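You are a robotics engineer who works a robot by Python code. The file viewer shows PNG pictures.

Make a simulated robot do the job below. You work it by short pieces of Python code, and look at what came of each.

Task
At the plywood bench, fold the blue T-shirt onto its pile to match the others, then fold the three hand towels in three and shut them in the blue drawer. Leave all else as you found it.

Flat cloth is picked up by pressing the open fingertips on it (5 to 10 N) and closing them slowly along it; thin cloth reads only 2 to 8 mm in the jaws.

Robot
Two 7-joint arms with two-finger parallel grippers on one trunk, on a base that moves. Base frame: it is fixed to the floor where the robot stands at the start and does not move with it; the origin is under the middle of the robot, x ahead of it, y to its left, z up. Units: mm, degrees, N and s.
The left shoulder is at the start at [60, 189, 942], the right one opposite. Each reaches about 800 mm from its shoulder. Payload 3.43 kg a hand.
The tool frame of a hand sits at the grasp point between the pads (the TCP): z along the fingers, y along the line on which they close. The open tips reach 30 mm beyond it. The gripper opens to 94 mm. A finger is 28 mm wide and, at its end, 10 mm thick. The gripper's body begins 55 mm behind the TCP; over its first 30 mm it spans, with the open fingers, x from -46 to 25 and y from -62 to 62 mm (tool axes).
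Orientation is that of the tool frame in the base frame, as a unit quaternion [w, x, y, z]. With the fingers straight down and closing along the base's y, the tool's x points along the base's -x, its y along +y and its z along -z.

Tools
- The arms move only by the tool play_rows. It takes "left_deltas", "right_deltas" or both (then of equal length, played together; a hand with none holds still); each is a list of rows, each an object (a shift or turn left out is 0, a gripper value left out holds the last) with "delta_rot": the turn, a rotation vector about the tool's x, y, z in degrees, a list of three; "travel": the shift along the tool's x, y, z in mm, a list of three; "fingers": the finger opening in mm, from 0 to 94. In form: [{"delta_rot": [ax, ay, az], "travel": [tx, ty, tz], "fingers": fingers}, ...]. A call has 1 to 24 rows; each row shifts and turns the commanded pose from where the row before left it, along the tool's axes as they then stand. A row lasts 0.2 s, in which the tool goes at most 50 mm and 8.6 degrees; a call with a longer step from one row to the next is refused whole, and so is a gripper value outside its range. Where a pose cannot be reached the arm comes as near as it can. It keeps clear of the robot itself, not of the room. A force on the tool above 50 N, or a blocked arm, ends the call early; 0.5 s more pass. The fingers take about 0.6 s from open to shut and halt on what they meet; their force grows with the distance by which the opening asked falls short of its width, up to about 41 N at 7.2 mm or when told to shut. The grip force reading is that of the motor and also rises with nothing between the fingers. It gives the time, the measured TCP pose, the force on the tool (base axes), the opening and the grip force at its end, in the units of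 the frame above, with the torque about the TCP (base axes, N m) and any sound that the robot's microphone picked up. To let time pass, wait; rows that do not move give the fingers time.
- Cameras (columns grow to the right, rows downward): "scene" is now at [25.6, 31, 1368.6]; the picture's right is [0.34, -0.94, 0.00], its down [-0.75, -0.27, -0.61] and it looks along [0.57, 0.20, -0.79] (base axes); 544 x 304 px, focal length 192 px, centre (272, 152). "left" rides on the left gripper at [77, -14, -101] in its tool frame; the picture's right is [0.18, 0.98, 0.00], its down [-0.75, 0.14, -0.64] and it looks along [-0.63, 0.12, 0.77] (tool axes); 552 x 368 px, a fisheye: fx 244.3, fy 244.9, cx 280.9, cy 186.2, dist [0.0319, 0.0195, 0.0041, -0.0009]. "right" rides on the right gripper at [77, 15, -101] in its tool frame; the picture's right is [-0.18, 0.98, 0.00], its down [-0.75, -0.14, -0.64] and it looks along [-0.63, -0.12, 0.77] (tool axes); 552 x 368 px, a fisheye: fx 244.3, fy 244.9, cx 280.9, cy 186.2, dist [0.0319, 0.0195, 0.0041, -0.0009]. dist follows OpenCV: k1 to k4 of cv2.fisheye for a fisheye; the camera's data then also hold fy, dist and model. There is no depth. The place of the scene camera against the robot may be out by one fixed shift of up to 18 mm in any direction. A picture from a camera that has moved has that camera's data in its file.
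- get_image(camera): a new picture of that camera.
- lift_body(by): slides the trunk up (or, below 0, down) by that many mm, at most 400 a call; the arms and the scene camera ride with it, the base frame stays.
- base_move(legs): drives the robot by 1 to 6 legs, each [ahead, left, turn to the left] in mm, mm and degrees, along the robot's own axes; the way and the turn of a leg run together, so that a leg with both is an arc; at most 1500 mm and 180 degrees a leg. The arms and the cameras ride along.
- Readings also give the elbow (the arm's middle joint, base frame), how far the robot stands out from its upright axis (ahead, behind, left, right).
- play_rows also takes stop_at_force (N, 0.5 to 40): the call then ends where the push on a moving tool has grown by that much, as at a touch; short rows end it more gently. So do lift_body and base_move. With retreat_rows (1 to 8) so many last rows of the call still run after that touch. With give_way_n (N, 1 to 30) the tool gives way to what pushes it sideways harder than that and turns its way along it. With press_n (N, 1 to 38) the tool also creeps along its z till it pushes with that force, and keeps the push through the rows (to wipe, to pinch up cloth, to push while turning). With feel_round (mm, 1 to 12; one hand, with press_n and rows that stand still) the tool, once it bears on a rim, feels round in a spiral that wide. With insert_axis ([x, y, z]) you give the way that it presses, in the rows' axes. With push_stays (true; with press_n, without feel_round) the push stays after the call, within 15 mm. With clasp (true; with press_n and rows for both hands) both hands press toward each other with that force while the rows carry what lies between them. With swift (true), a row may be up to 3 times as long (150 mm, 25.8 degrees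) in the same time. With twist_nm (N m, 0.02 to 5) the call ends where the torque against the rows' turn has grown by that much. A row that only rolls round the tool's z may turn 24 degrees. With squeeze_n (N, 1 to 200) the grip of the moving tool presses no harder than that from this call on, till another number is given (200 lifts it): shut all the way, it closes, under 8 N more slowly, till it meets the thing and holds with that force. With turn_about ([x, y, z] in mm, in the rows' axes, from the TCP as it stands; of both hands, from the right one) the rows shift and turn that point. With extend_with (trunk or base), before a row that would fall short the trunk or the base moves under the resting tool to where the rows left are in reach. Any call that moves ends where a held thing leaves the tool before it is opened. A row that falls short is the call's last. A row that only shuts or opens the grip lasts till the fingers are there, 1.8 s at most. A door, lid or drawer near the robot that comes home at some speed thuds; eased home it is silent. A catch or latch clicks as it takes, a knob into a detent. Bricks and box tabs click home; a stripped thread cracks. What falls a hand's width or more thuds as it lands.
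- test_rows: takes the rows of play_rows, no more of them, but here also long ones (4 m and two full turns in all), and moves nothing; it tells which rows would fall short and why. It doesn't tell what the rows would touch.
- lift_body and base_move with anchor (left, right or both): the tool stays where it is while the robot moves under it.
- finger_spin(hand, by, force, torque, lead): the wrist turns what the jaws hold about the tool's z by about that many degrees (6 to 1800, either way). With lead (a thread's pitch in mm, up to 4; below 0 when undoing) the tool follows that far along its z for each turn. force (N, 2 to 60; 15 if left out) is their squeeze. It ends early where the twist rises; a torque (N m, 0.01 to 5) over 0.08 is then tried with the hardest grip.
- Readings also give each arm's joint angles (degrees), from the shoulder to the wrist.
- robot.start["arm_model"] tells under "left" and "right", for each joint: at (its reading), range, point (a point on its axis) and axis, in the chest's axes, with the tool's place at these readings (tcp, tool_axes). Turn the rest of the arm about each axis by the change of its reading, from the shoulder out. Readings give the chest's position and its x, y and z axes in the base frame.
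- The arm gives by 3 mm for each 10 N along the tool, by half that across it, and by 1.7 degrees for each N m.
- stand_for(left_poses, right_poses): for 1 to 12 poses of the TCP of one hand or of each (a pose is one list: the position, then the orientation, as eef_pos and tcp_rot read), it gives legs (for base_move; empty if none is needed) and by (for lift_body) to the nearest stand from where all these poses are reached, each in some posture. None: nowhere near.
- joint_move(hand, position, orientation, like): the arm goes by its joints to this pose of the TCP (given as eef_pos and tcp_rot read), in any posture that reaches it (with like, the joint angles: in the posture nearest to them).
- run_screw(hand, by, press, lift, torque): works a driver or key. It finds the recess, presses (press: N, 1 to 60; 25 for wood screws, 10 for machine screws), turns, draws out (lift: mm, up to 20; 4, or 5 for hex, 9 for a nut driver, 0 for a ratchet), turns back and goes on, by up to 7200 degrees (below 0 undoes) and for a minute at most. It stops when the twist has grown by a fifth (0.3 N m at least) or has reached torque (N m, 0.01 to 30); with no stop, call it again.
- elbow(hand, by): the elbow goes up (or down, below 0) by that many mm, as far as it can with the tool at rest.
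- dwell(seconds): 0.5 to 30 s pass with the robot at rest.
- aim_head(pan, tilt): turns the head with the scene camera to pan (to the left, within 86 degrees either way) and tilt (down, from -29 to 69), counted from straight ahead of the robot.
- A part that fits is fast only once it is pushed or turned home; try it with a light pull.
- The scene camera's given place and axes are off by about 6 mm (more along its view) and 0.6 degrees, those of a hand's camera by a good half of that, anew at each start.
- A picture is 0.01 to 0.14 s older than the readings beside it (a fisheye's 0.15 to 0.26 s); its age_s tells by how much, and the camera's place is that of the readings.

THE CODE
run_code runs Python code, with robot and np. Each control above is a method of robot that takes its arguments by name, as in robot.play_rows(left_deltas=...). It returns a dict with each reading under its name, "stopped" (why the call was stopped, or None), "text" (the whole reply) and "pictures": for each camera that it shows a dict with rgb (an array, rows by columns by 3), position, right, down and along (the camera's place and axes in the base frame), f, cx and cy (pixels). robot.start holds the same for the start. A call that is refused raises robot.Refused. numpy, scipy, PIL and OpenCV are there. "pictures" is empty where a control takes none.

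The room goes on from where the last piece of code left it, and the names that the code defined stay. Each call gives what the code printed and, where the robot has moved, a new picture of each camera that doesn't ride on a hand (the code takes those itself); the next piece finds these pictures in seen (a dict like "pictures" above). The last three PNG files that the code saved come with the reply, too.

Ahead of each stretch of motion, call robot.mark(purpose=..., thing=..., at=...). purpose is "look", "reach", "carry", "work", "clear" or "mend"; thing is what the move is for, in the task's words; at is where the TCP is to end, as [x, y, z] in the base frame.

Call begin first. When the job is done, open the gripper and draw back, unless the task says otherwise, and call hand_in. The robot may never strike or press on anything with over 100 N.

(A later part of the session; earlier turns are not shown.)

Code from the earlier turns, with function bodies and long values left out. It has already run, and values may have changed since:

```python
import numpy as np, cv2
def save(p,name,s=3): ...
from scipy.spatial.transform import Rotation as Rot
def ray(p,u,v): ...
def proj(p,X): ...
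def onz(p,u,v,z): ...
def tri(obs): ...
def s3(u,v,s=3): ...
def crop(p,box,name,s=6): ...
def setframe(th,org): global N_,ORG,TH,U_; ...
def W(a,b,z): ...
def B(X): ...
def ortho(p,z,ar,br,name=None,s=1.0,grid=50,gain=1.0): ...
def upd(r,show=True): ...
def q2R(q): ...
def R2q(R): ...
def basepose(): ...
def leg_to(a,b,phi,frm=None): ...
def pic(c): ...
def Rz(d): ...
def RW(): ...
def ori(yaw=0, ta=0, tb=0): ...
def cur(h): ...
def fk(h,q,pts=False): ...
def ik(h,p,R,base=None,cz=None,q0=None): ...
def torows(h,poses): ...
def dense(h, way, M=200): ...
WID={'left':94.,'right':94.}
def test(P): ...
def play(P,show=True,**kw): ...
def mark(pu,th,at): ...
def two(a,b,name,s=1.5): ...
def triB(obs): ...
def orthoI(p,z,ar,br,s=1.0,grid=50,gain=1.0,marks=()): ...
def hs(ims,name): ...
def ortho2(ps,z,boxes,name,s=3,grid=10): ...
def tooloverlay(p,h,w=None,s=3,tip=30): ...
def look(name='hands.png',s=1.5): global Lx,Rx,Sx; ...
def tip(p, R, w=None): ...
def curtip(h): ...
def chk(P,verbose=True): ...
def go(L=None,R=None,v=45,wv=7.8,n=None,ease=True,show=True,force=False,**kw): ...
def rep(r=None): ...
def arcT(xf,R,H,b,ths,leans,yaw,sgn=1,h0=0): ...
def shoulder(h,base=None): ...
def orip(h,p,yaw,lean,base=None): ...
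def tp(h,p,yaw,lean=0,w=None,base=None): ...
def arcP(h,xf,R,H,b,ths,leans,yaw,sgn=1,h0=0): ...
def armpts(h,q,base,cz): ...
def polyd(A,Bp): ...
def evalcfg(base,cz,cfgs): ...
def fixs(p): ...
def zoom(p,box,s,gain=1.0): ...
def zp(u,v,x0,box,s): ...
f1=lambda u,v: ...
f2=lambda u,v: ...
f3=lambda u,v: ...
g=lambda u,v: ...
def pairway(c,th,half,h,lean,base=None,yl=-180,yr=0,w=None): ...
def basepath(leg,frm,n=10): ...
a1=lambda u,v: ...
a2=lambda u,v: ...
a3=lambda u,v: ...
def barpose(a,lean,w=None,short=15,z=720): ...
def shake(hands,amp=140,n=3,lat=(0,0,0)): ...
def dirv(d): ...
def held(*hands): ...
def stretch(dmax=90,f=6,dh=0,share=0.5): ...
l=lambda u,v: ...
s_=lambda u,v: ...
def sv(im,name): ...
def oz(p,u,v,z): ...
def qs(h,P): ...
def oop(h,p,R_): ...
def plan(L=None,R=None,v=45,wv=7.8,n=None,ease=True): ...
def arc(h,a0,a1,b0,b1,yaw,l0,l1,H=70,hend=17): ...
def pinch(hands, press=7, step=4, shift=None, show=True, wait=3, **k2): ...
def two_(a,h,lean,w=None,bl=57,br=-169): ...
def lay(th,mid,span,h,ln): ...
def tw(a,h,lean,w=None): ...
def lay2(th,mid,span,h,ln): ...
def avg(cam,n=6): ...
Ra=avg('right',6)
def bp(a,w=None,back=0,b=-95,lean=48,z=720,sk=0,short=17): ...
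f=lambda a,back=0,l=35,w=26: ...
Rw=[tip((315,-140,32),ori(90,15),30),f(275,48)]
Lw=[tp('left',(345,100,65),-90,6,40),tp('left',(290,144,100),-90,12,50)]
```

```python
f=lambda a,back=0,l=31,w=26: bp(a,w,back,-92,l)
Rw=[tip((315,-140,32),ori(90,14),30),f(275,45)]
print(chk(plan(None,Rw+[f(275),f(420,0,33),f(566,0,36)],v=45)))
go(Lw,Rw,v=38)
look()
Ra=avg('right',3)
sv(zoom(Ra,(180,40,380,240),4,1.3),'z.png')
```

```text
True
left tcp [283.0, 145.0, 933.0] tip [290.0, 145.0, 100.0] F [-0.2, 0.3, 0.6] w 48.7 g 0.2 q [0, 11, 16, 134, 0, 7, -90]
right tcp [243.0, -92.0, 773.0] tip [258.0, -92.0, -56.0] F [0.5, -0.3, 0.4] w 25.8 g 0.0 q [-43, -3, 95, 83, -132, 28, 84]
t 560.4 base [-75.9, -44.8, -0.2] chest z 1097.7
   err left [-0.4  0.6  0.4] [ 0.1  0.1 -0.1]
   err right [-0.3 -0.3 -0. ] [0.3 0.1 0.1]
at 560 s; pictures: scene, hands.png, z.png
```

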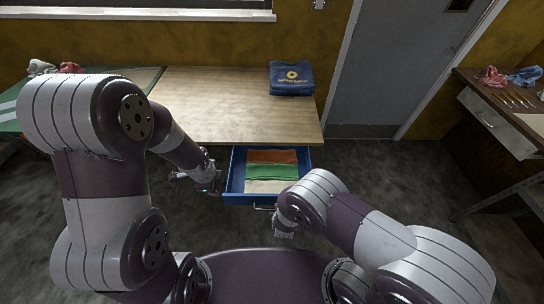

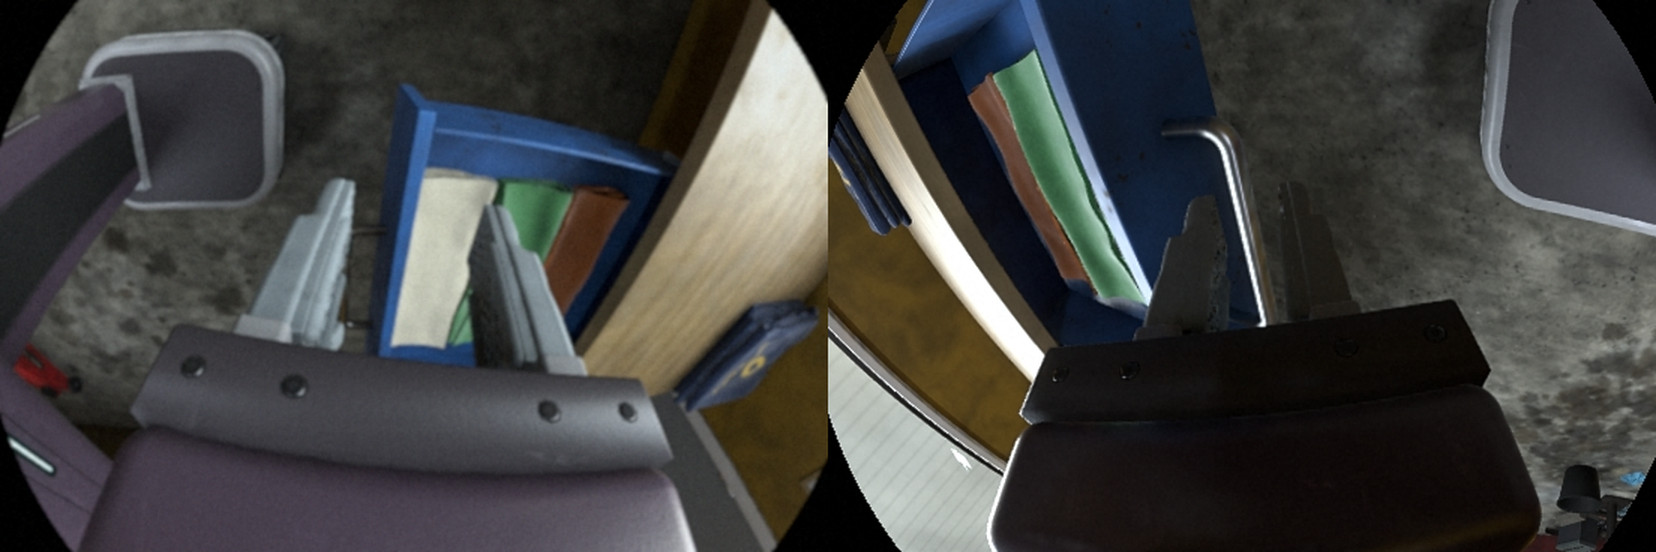

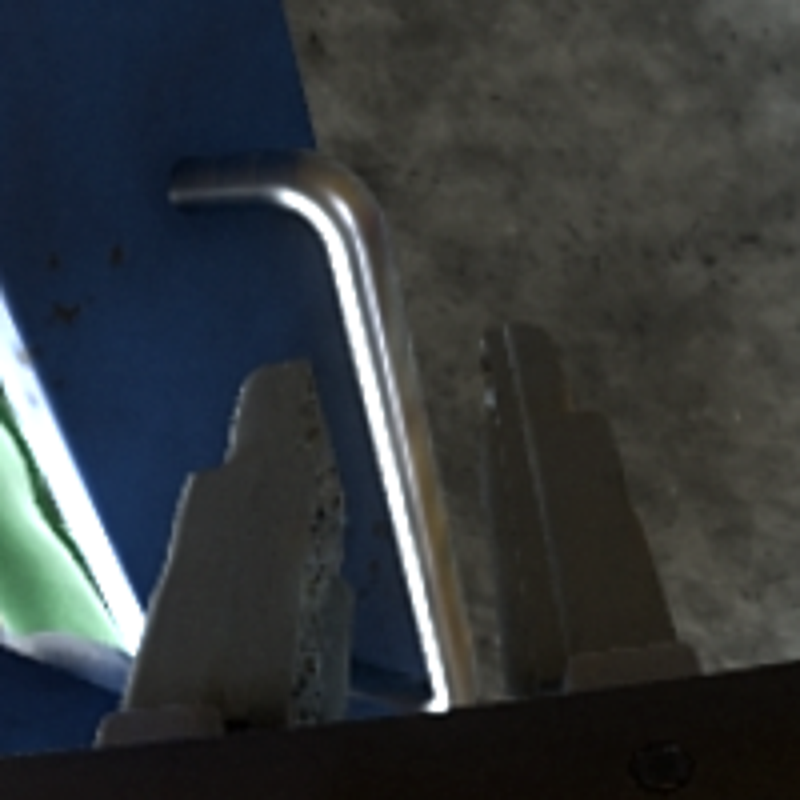

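```python
for (u,v) in ((180+362/4,40+270/4),(180+400/4,40+450/4),(180+440/4,40+650/4)):
    print([oz(Ra,u,v,z) for z in (714,720,726)])
print(chk(plan(None,[f(275),f(420,0,33),f(566,0,36)],v=30)), chk(plan(None,[f(275),f(420),f(566)],v=30)))
```

```text
[array([ 285., -103.,  714.]), array([ 280., -106.,  720.]), array([ 276., -109.,  726.])]
[array([286., -62., 714.]), array([281., -67., 720.]), array([276., -71., 726.])]
[array([287.,  -2., 714.]), array([282., -10., 720.]), array([278., -17., 726.])]
True True
at 560 s; pictures: scene
```

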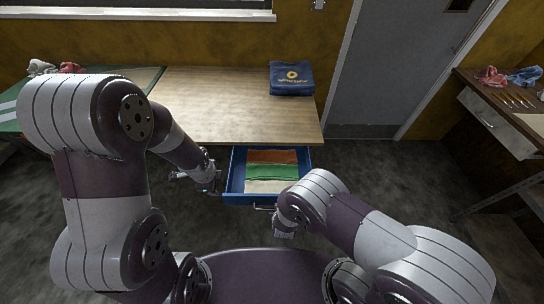

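```python
go(None,[f(278)],v=20,stop_at_force=8)
r=upd(robot.play_rows(right_deltas=[{'fingers':0.}],squeeze_n=25),True); WID['right']=0.
look()
```

```text
left tcp [283.0, 145.0, 932.0] tip [289.0, 145.0, 100.0] F [-0.2, 0.4, 0.5] w 48.7 g 0.1 q [0, 12, 16, 134, 0, 7, -90]
right tcp [269.0, -91.0, 735.0] tip [285.0, -91.0, -94.0] F [0.3, -0.7, 0.3] w 25.8 g 0.0 q [-39, 17, 86, 77, -141, 31, 89]
t 563.4 base [-75.9, -44.8, -0.2] chest z 1097.9
   err right [0.2 0.9 0.6] [-0.2  0.1  0.1]
left tcp [283.0, 145.0, 932.0] tip [289.0, 145.0, 100.0] F [-0.3, 0.3, 0.6] w 48.7 g 0.0 q [0, 12, 16, 134, 0, 7, -90]
right tcp [271.0, -91.0, 736.0] tip [286.0, -91.0, -93.0] F [3.3, 0.1, 4.7] w 11.9 g 25.1 q [-39, 17, 86, 77, -141, 31, 89]
t 564.2 base [-75.8, -44.9, -0.2] chest z 1098.0
at 564 s; pictures: scene, hands.png
```

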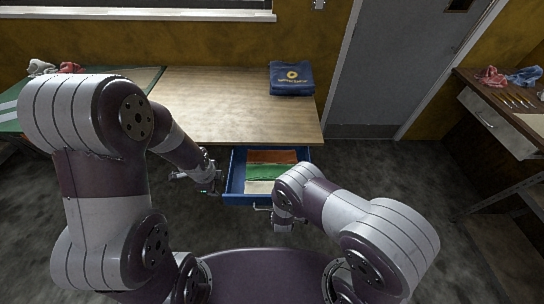

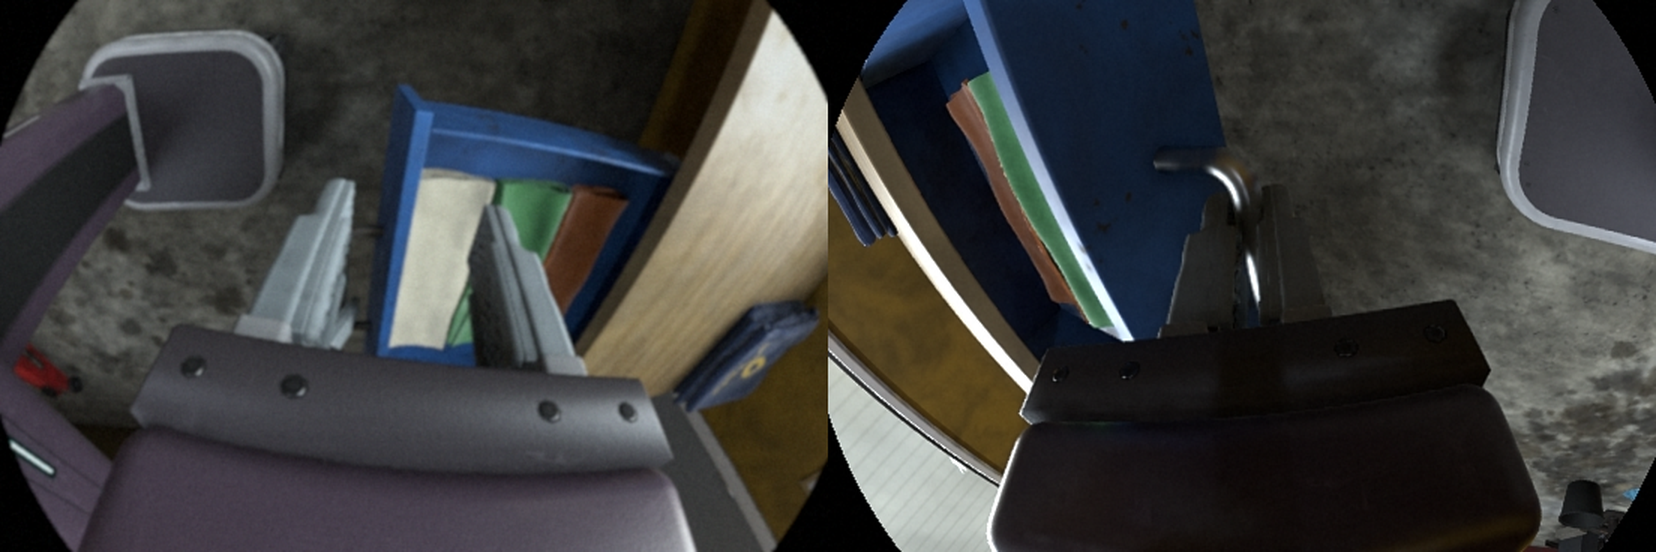

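```python
mark('work','blue drawer, push it shut',(558,-91,736))
p,R=cur('right'); p0=p.copy()
P=plan(None,[(p+np.array([258,0,0.]),R,None)],v=24); print(chk(P),len(P['right']))
r=play(P,give_way_n=6)
print(r['text'][:600])
look()
```

```text
True 12
left tcp [283.0, 145.0, 932.0] tip [289.0, 145.0, 100.0] F [-0.2, 0.4, 0.7] w 48.7 g 0.2 q [0, 11, 16, 134, 0, 7, -90]
right tcp [526.0, -91.0, 735.0] tip [541.0, -91.0, -94.0] F [-3.4, 0.4, 3.5] w 11.9 g 25.6 q [-18, 67, 19, 68, -108, 10, 33]
t 567.2 base [-75.9, -44.8, -0.2] chest z 1097.8
   err right [-3.  -0.1 -0.9] [-0.2  0.7  0.5]
clock: 567.2
left_eef_pos: [222.5, 227.1, 932.3]
left_tcp_rot: [0.06, 0.584, 0.805, 0.085]
left_ft_force: [-0.2, 0.4, 0.7]
left_torque: [-0.06, -0.01, -0.01]
left_gripper_width: 48.7
left_finger_force: 0.2
left_joint angles: [0.2, 11.4, 16.0, 133.9, -0.4, 6.7, -89.9]
left_elbow: [68.0, 175.1, 1378.9]
right_eef_pos: [527.6, 79.4, 735.2]
right_tcp_rot: [-0.213, 0.788, -0.556, 0.157]
right_ft_force: [-3.4, 0.4, 3.5]
right_torque: [-0.01, 0.19, -0.4]
right_gripper_width: 11.9
right_finger_force: 25.6
right_joint angles: [-18.1, 66.6, 19.1, 67.7, -107.9, 9.5, 32.7]
right_elbow: [304.9, -45.0, 1139.
at 567 s; pictures: scene, hands.png
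```

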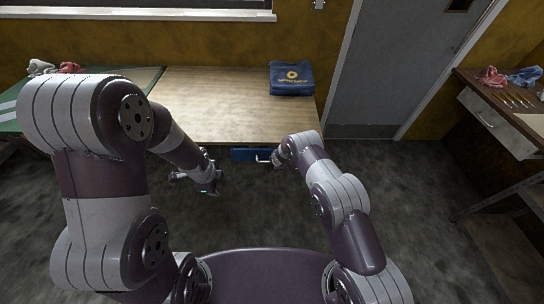

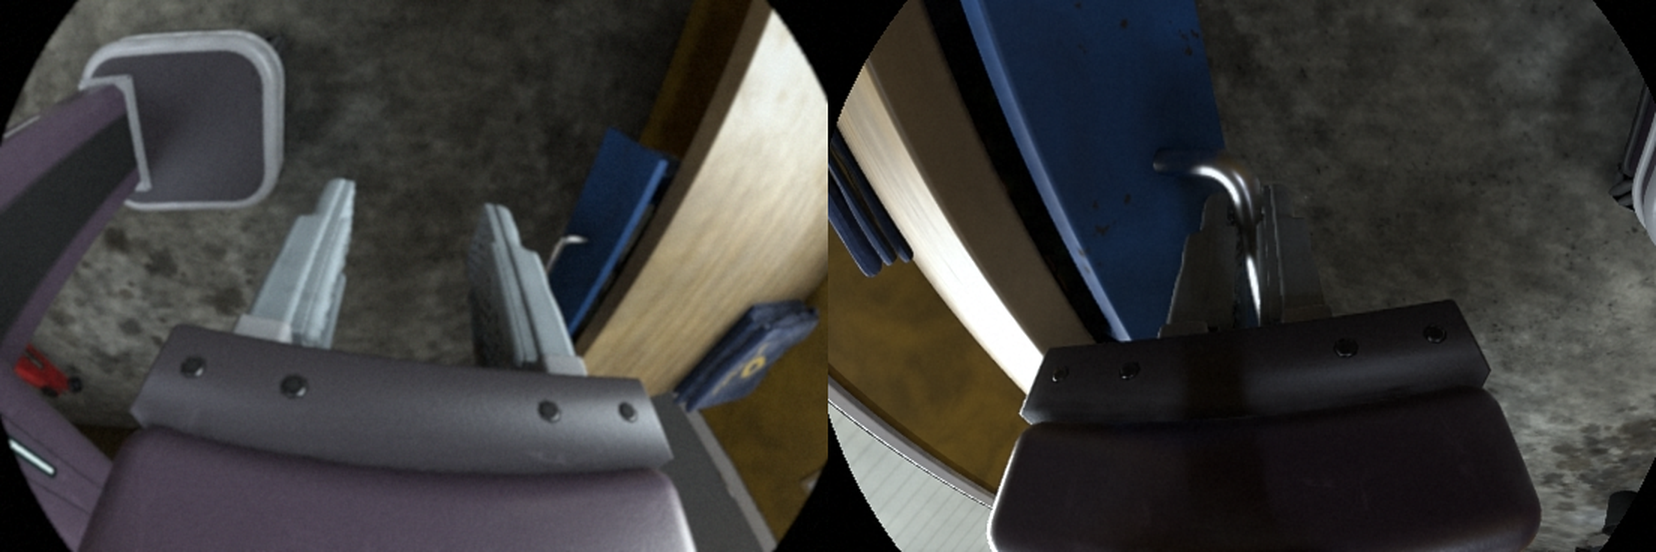

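```python
p,R=cur('right')
P=plan(None,[(p+np.array([46,0,0.]),R,None)],v=4.6,ease=False); print(chk(P),len(P['right']))
r=play(P,stop_at_force=12)
print([l for l in r['text'].split('\n') if 'sound' in l or 'stop' in l], (cur('right')[0]-p0).round(1))
look()
```

```text
True 11
STOPPED: stopped in row 10 (right hand): the force on the tool changed by as much as was asked; the commanded pose now lies on the row's line, as far along as the tool got
left tcp [283.0, 145.0, 932.0] tip [289.0, 145.0, 100.0] F [-0.3, 0.7, 0.5] w 48.7 g 0.1 q [0, 11, 16, 134, 0, 7, -90]
right tcp [558.0, -91.0, 735.0] tip [574.0, -91.0, -94.0] F [1.6, -0.1, 1.3] w 11.9 g 25.0 q [-17, 82, -5, 73, -81, 8, 5]
t 569.8 base [-75.8, -44.8, -0.2] chest z 1097.9
  | heard: thud / stopped in row 10 (right hand): the force on the tool changed by as much as was asked; the commanded pose now lies on the row's line, as far along as the tool got
   err right [-13.3   0.1  -0.2] [ 0.3 -0.   0.1]
["stopped in row 10 (right hand): the force on the tool changed by as much as was asked; the commanded pose now lies on the row's line, as far along as the tool got"] [287.7  -0.   -1.1]
at 570 s; pictures: scene, hands.png
```

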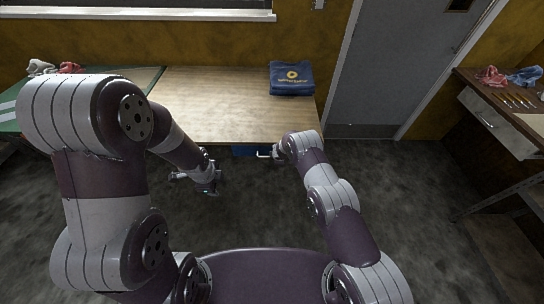

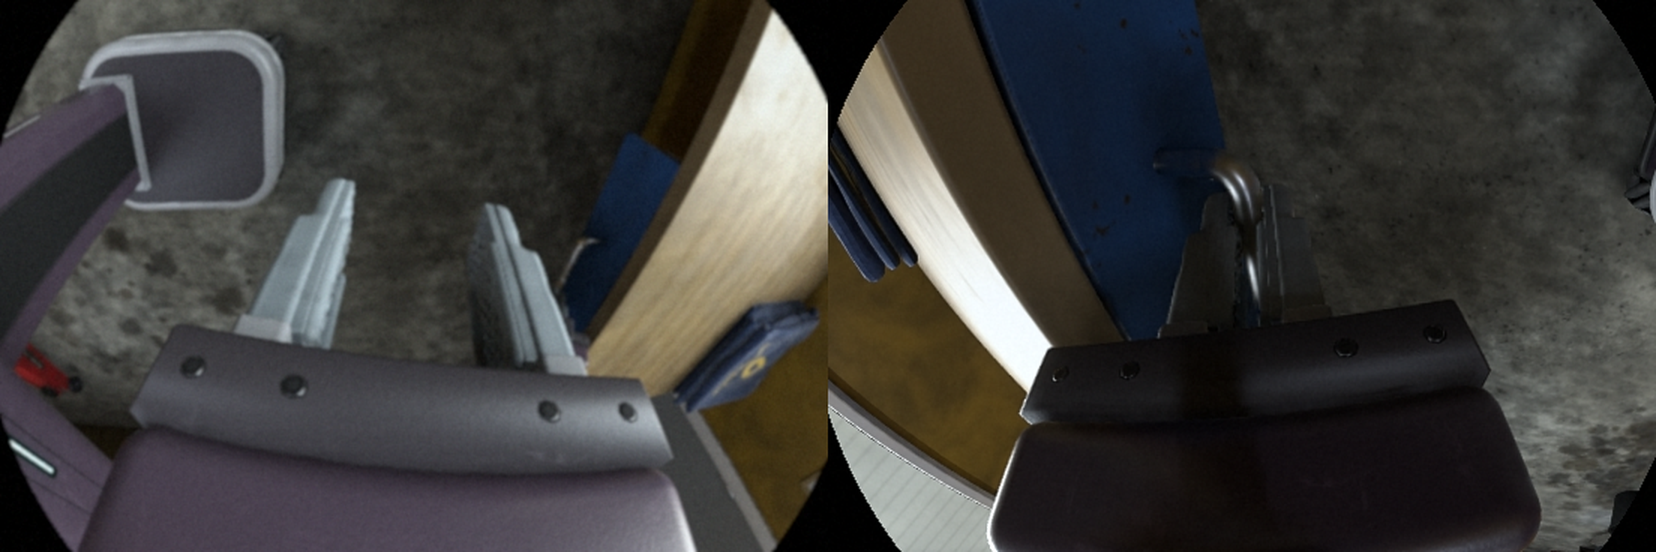

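```python
mark('clear','blue drawer handle',(300,-234,930))
p,R=cur('right'); WID['right']=12.
r=upd(robot.play_rows(right_deltas=[{'fingers':25.,'travel':[float(x) for x in R.T@np.array([1.,0,0])]}]),True); WID['right']=25.
Rw=[(p-45*R[:,2],R,25),tip((450,-150,5),ori(90,26),36),tip((340,-234,100),ori(90,16),50)]
P=plan(None,Rw,v=36); ok=chk(P); print(ok)
if ok: play(P)
look()
sv(zoom(Sx,(200,45,340,185),6,1.3),'z.png')
```

```text
left tcp [283.0, 145.0, 932.0] tip [290.0, 145.0, 100.0] F [-0.1, 0.7, 0.6] w 48.7 g 0.0 q [0, 11, 16, 134, 0, 7, -90]
right tcp [560.0, -91.0, 735.0] tip [575.0, -91.0, -94.0] F [0.5, -0.3, 0.6] w 24.9 g 0.0 q [-17, 81, -4, 72, -85, 8, 7]
t 570.4 base [-75.8, -44.9, -0.2] chest z 1097.9
True
left tcp [283.0, 144.0, 932.0] tip [289.0, 145.0, 100.0] F [-0.5, 0.4, 0.7] w 48.7 g 0.1 q [0, 17, 6, 140, 0, 6, -90]
right tcp [332.0, -235.0, 933.0] tip [341.0, -235.0, 101.0] F [0.4, -0.3, 0.1] w 48.7 g 0.0 q [0, 3, 35, 114, 0, 11, -90]
t 574.5 base [-75.9, -44.8, -0.2] chest z 1093.8
   err right [ 0.7 -0.6  1.4] [-0.2 -0.3  0.1]
at 574 s; pictures: scene, hands.png, z.png
```

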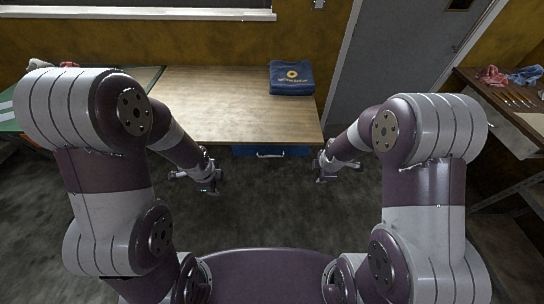

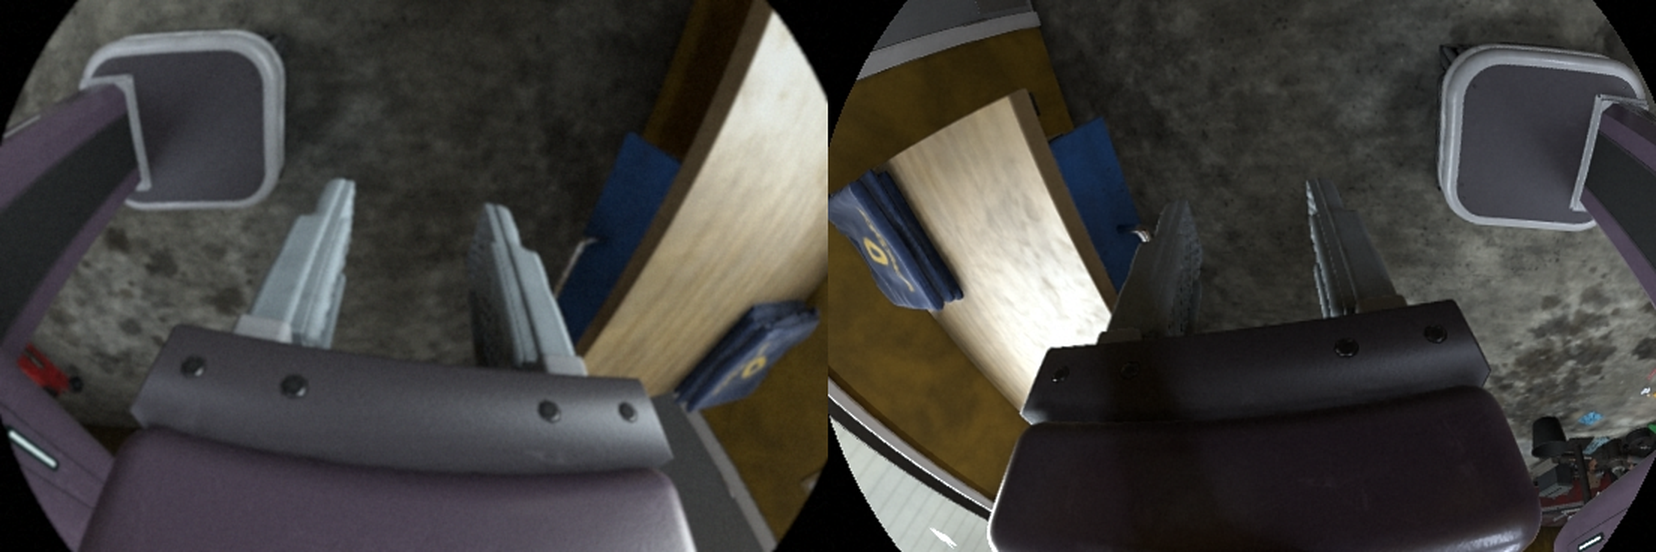

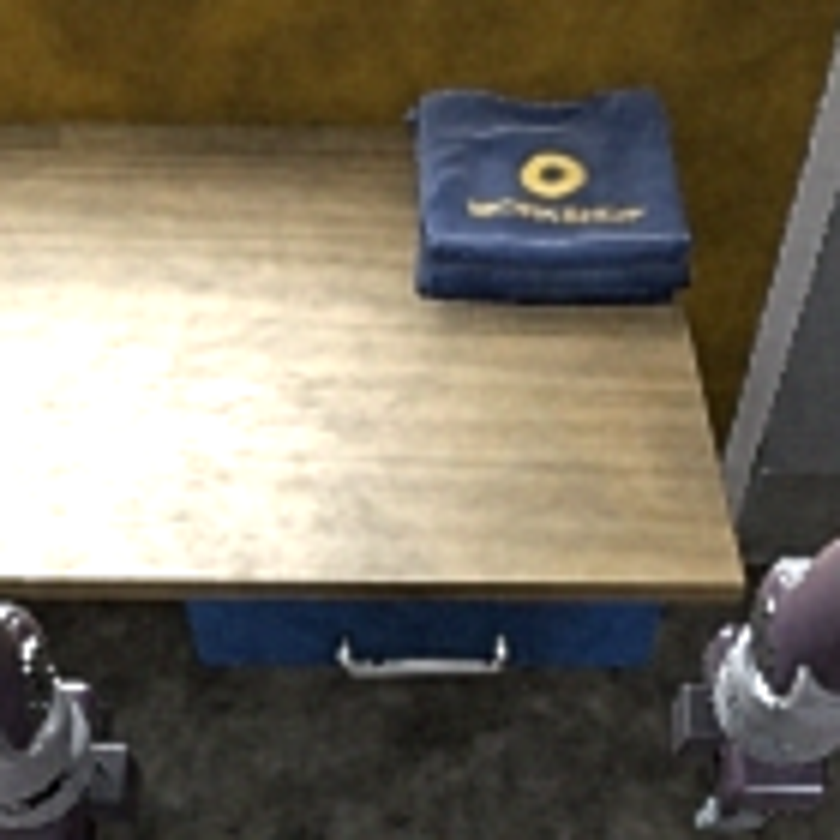

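Request:
hand_in()

```text
Handed in.
```

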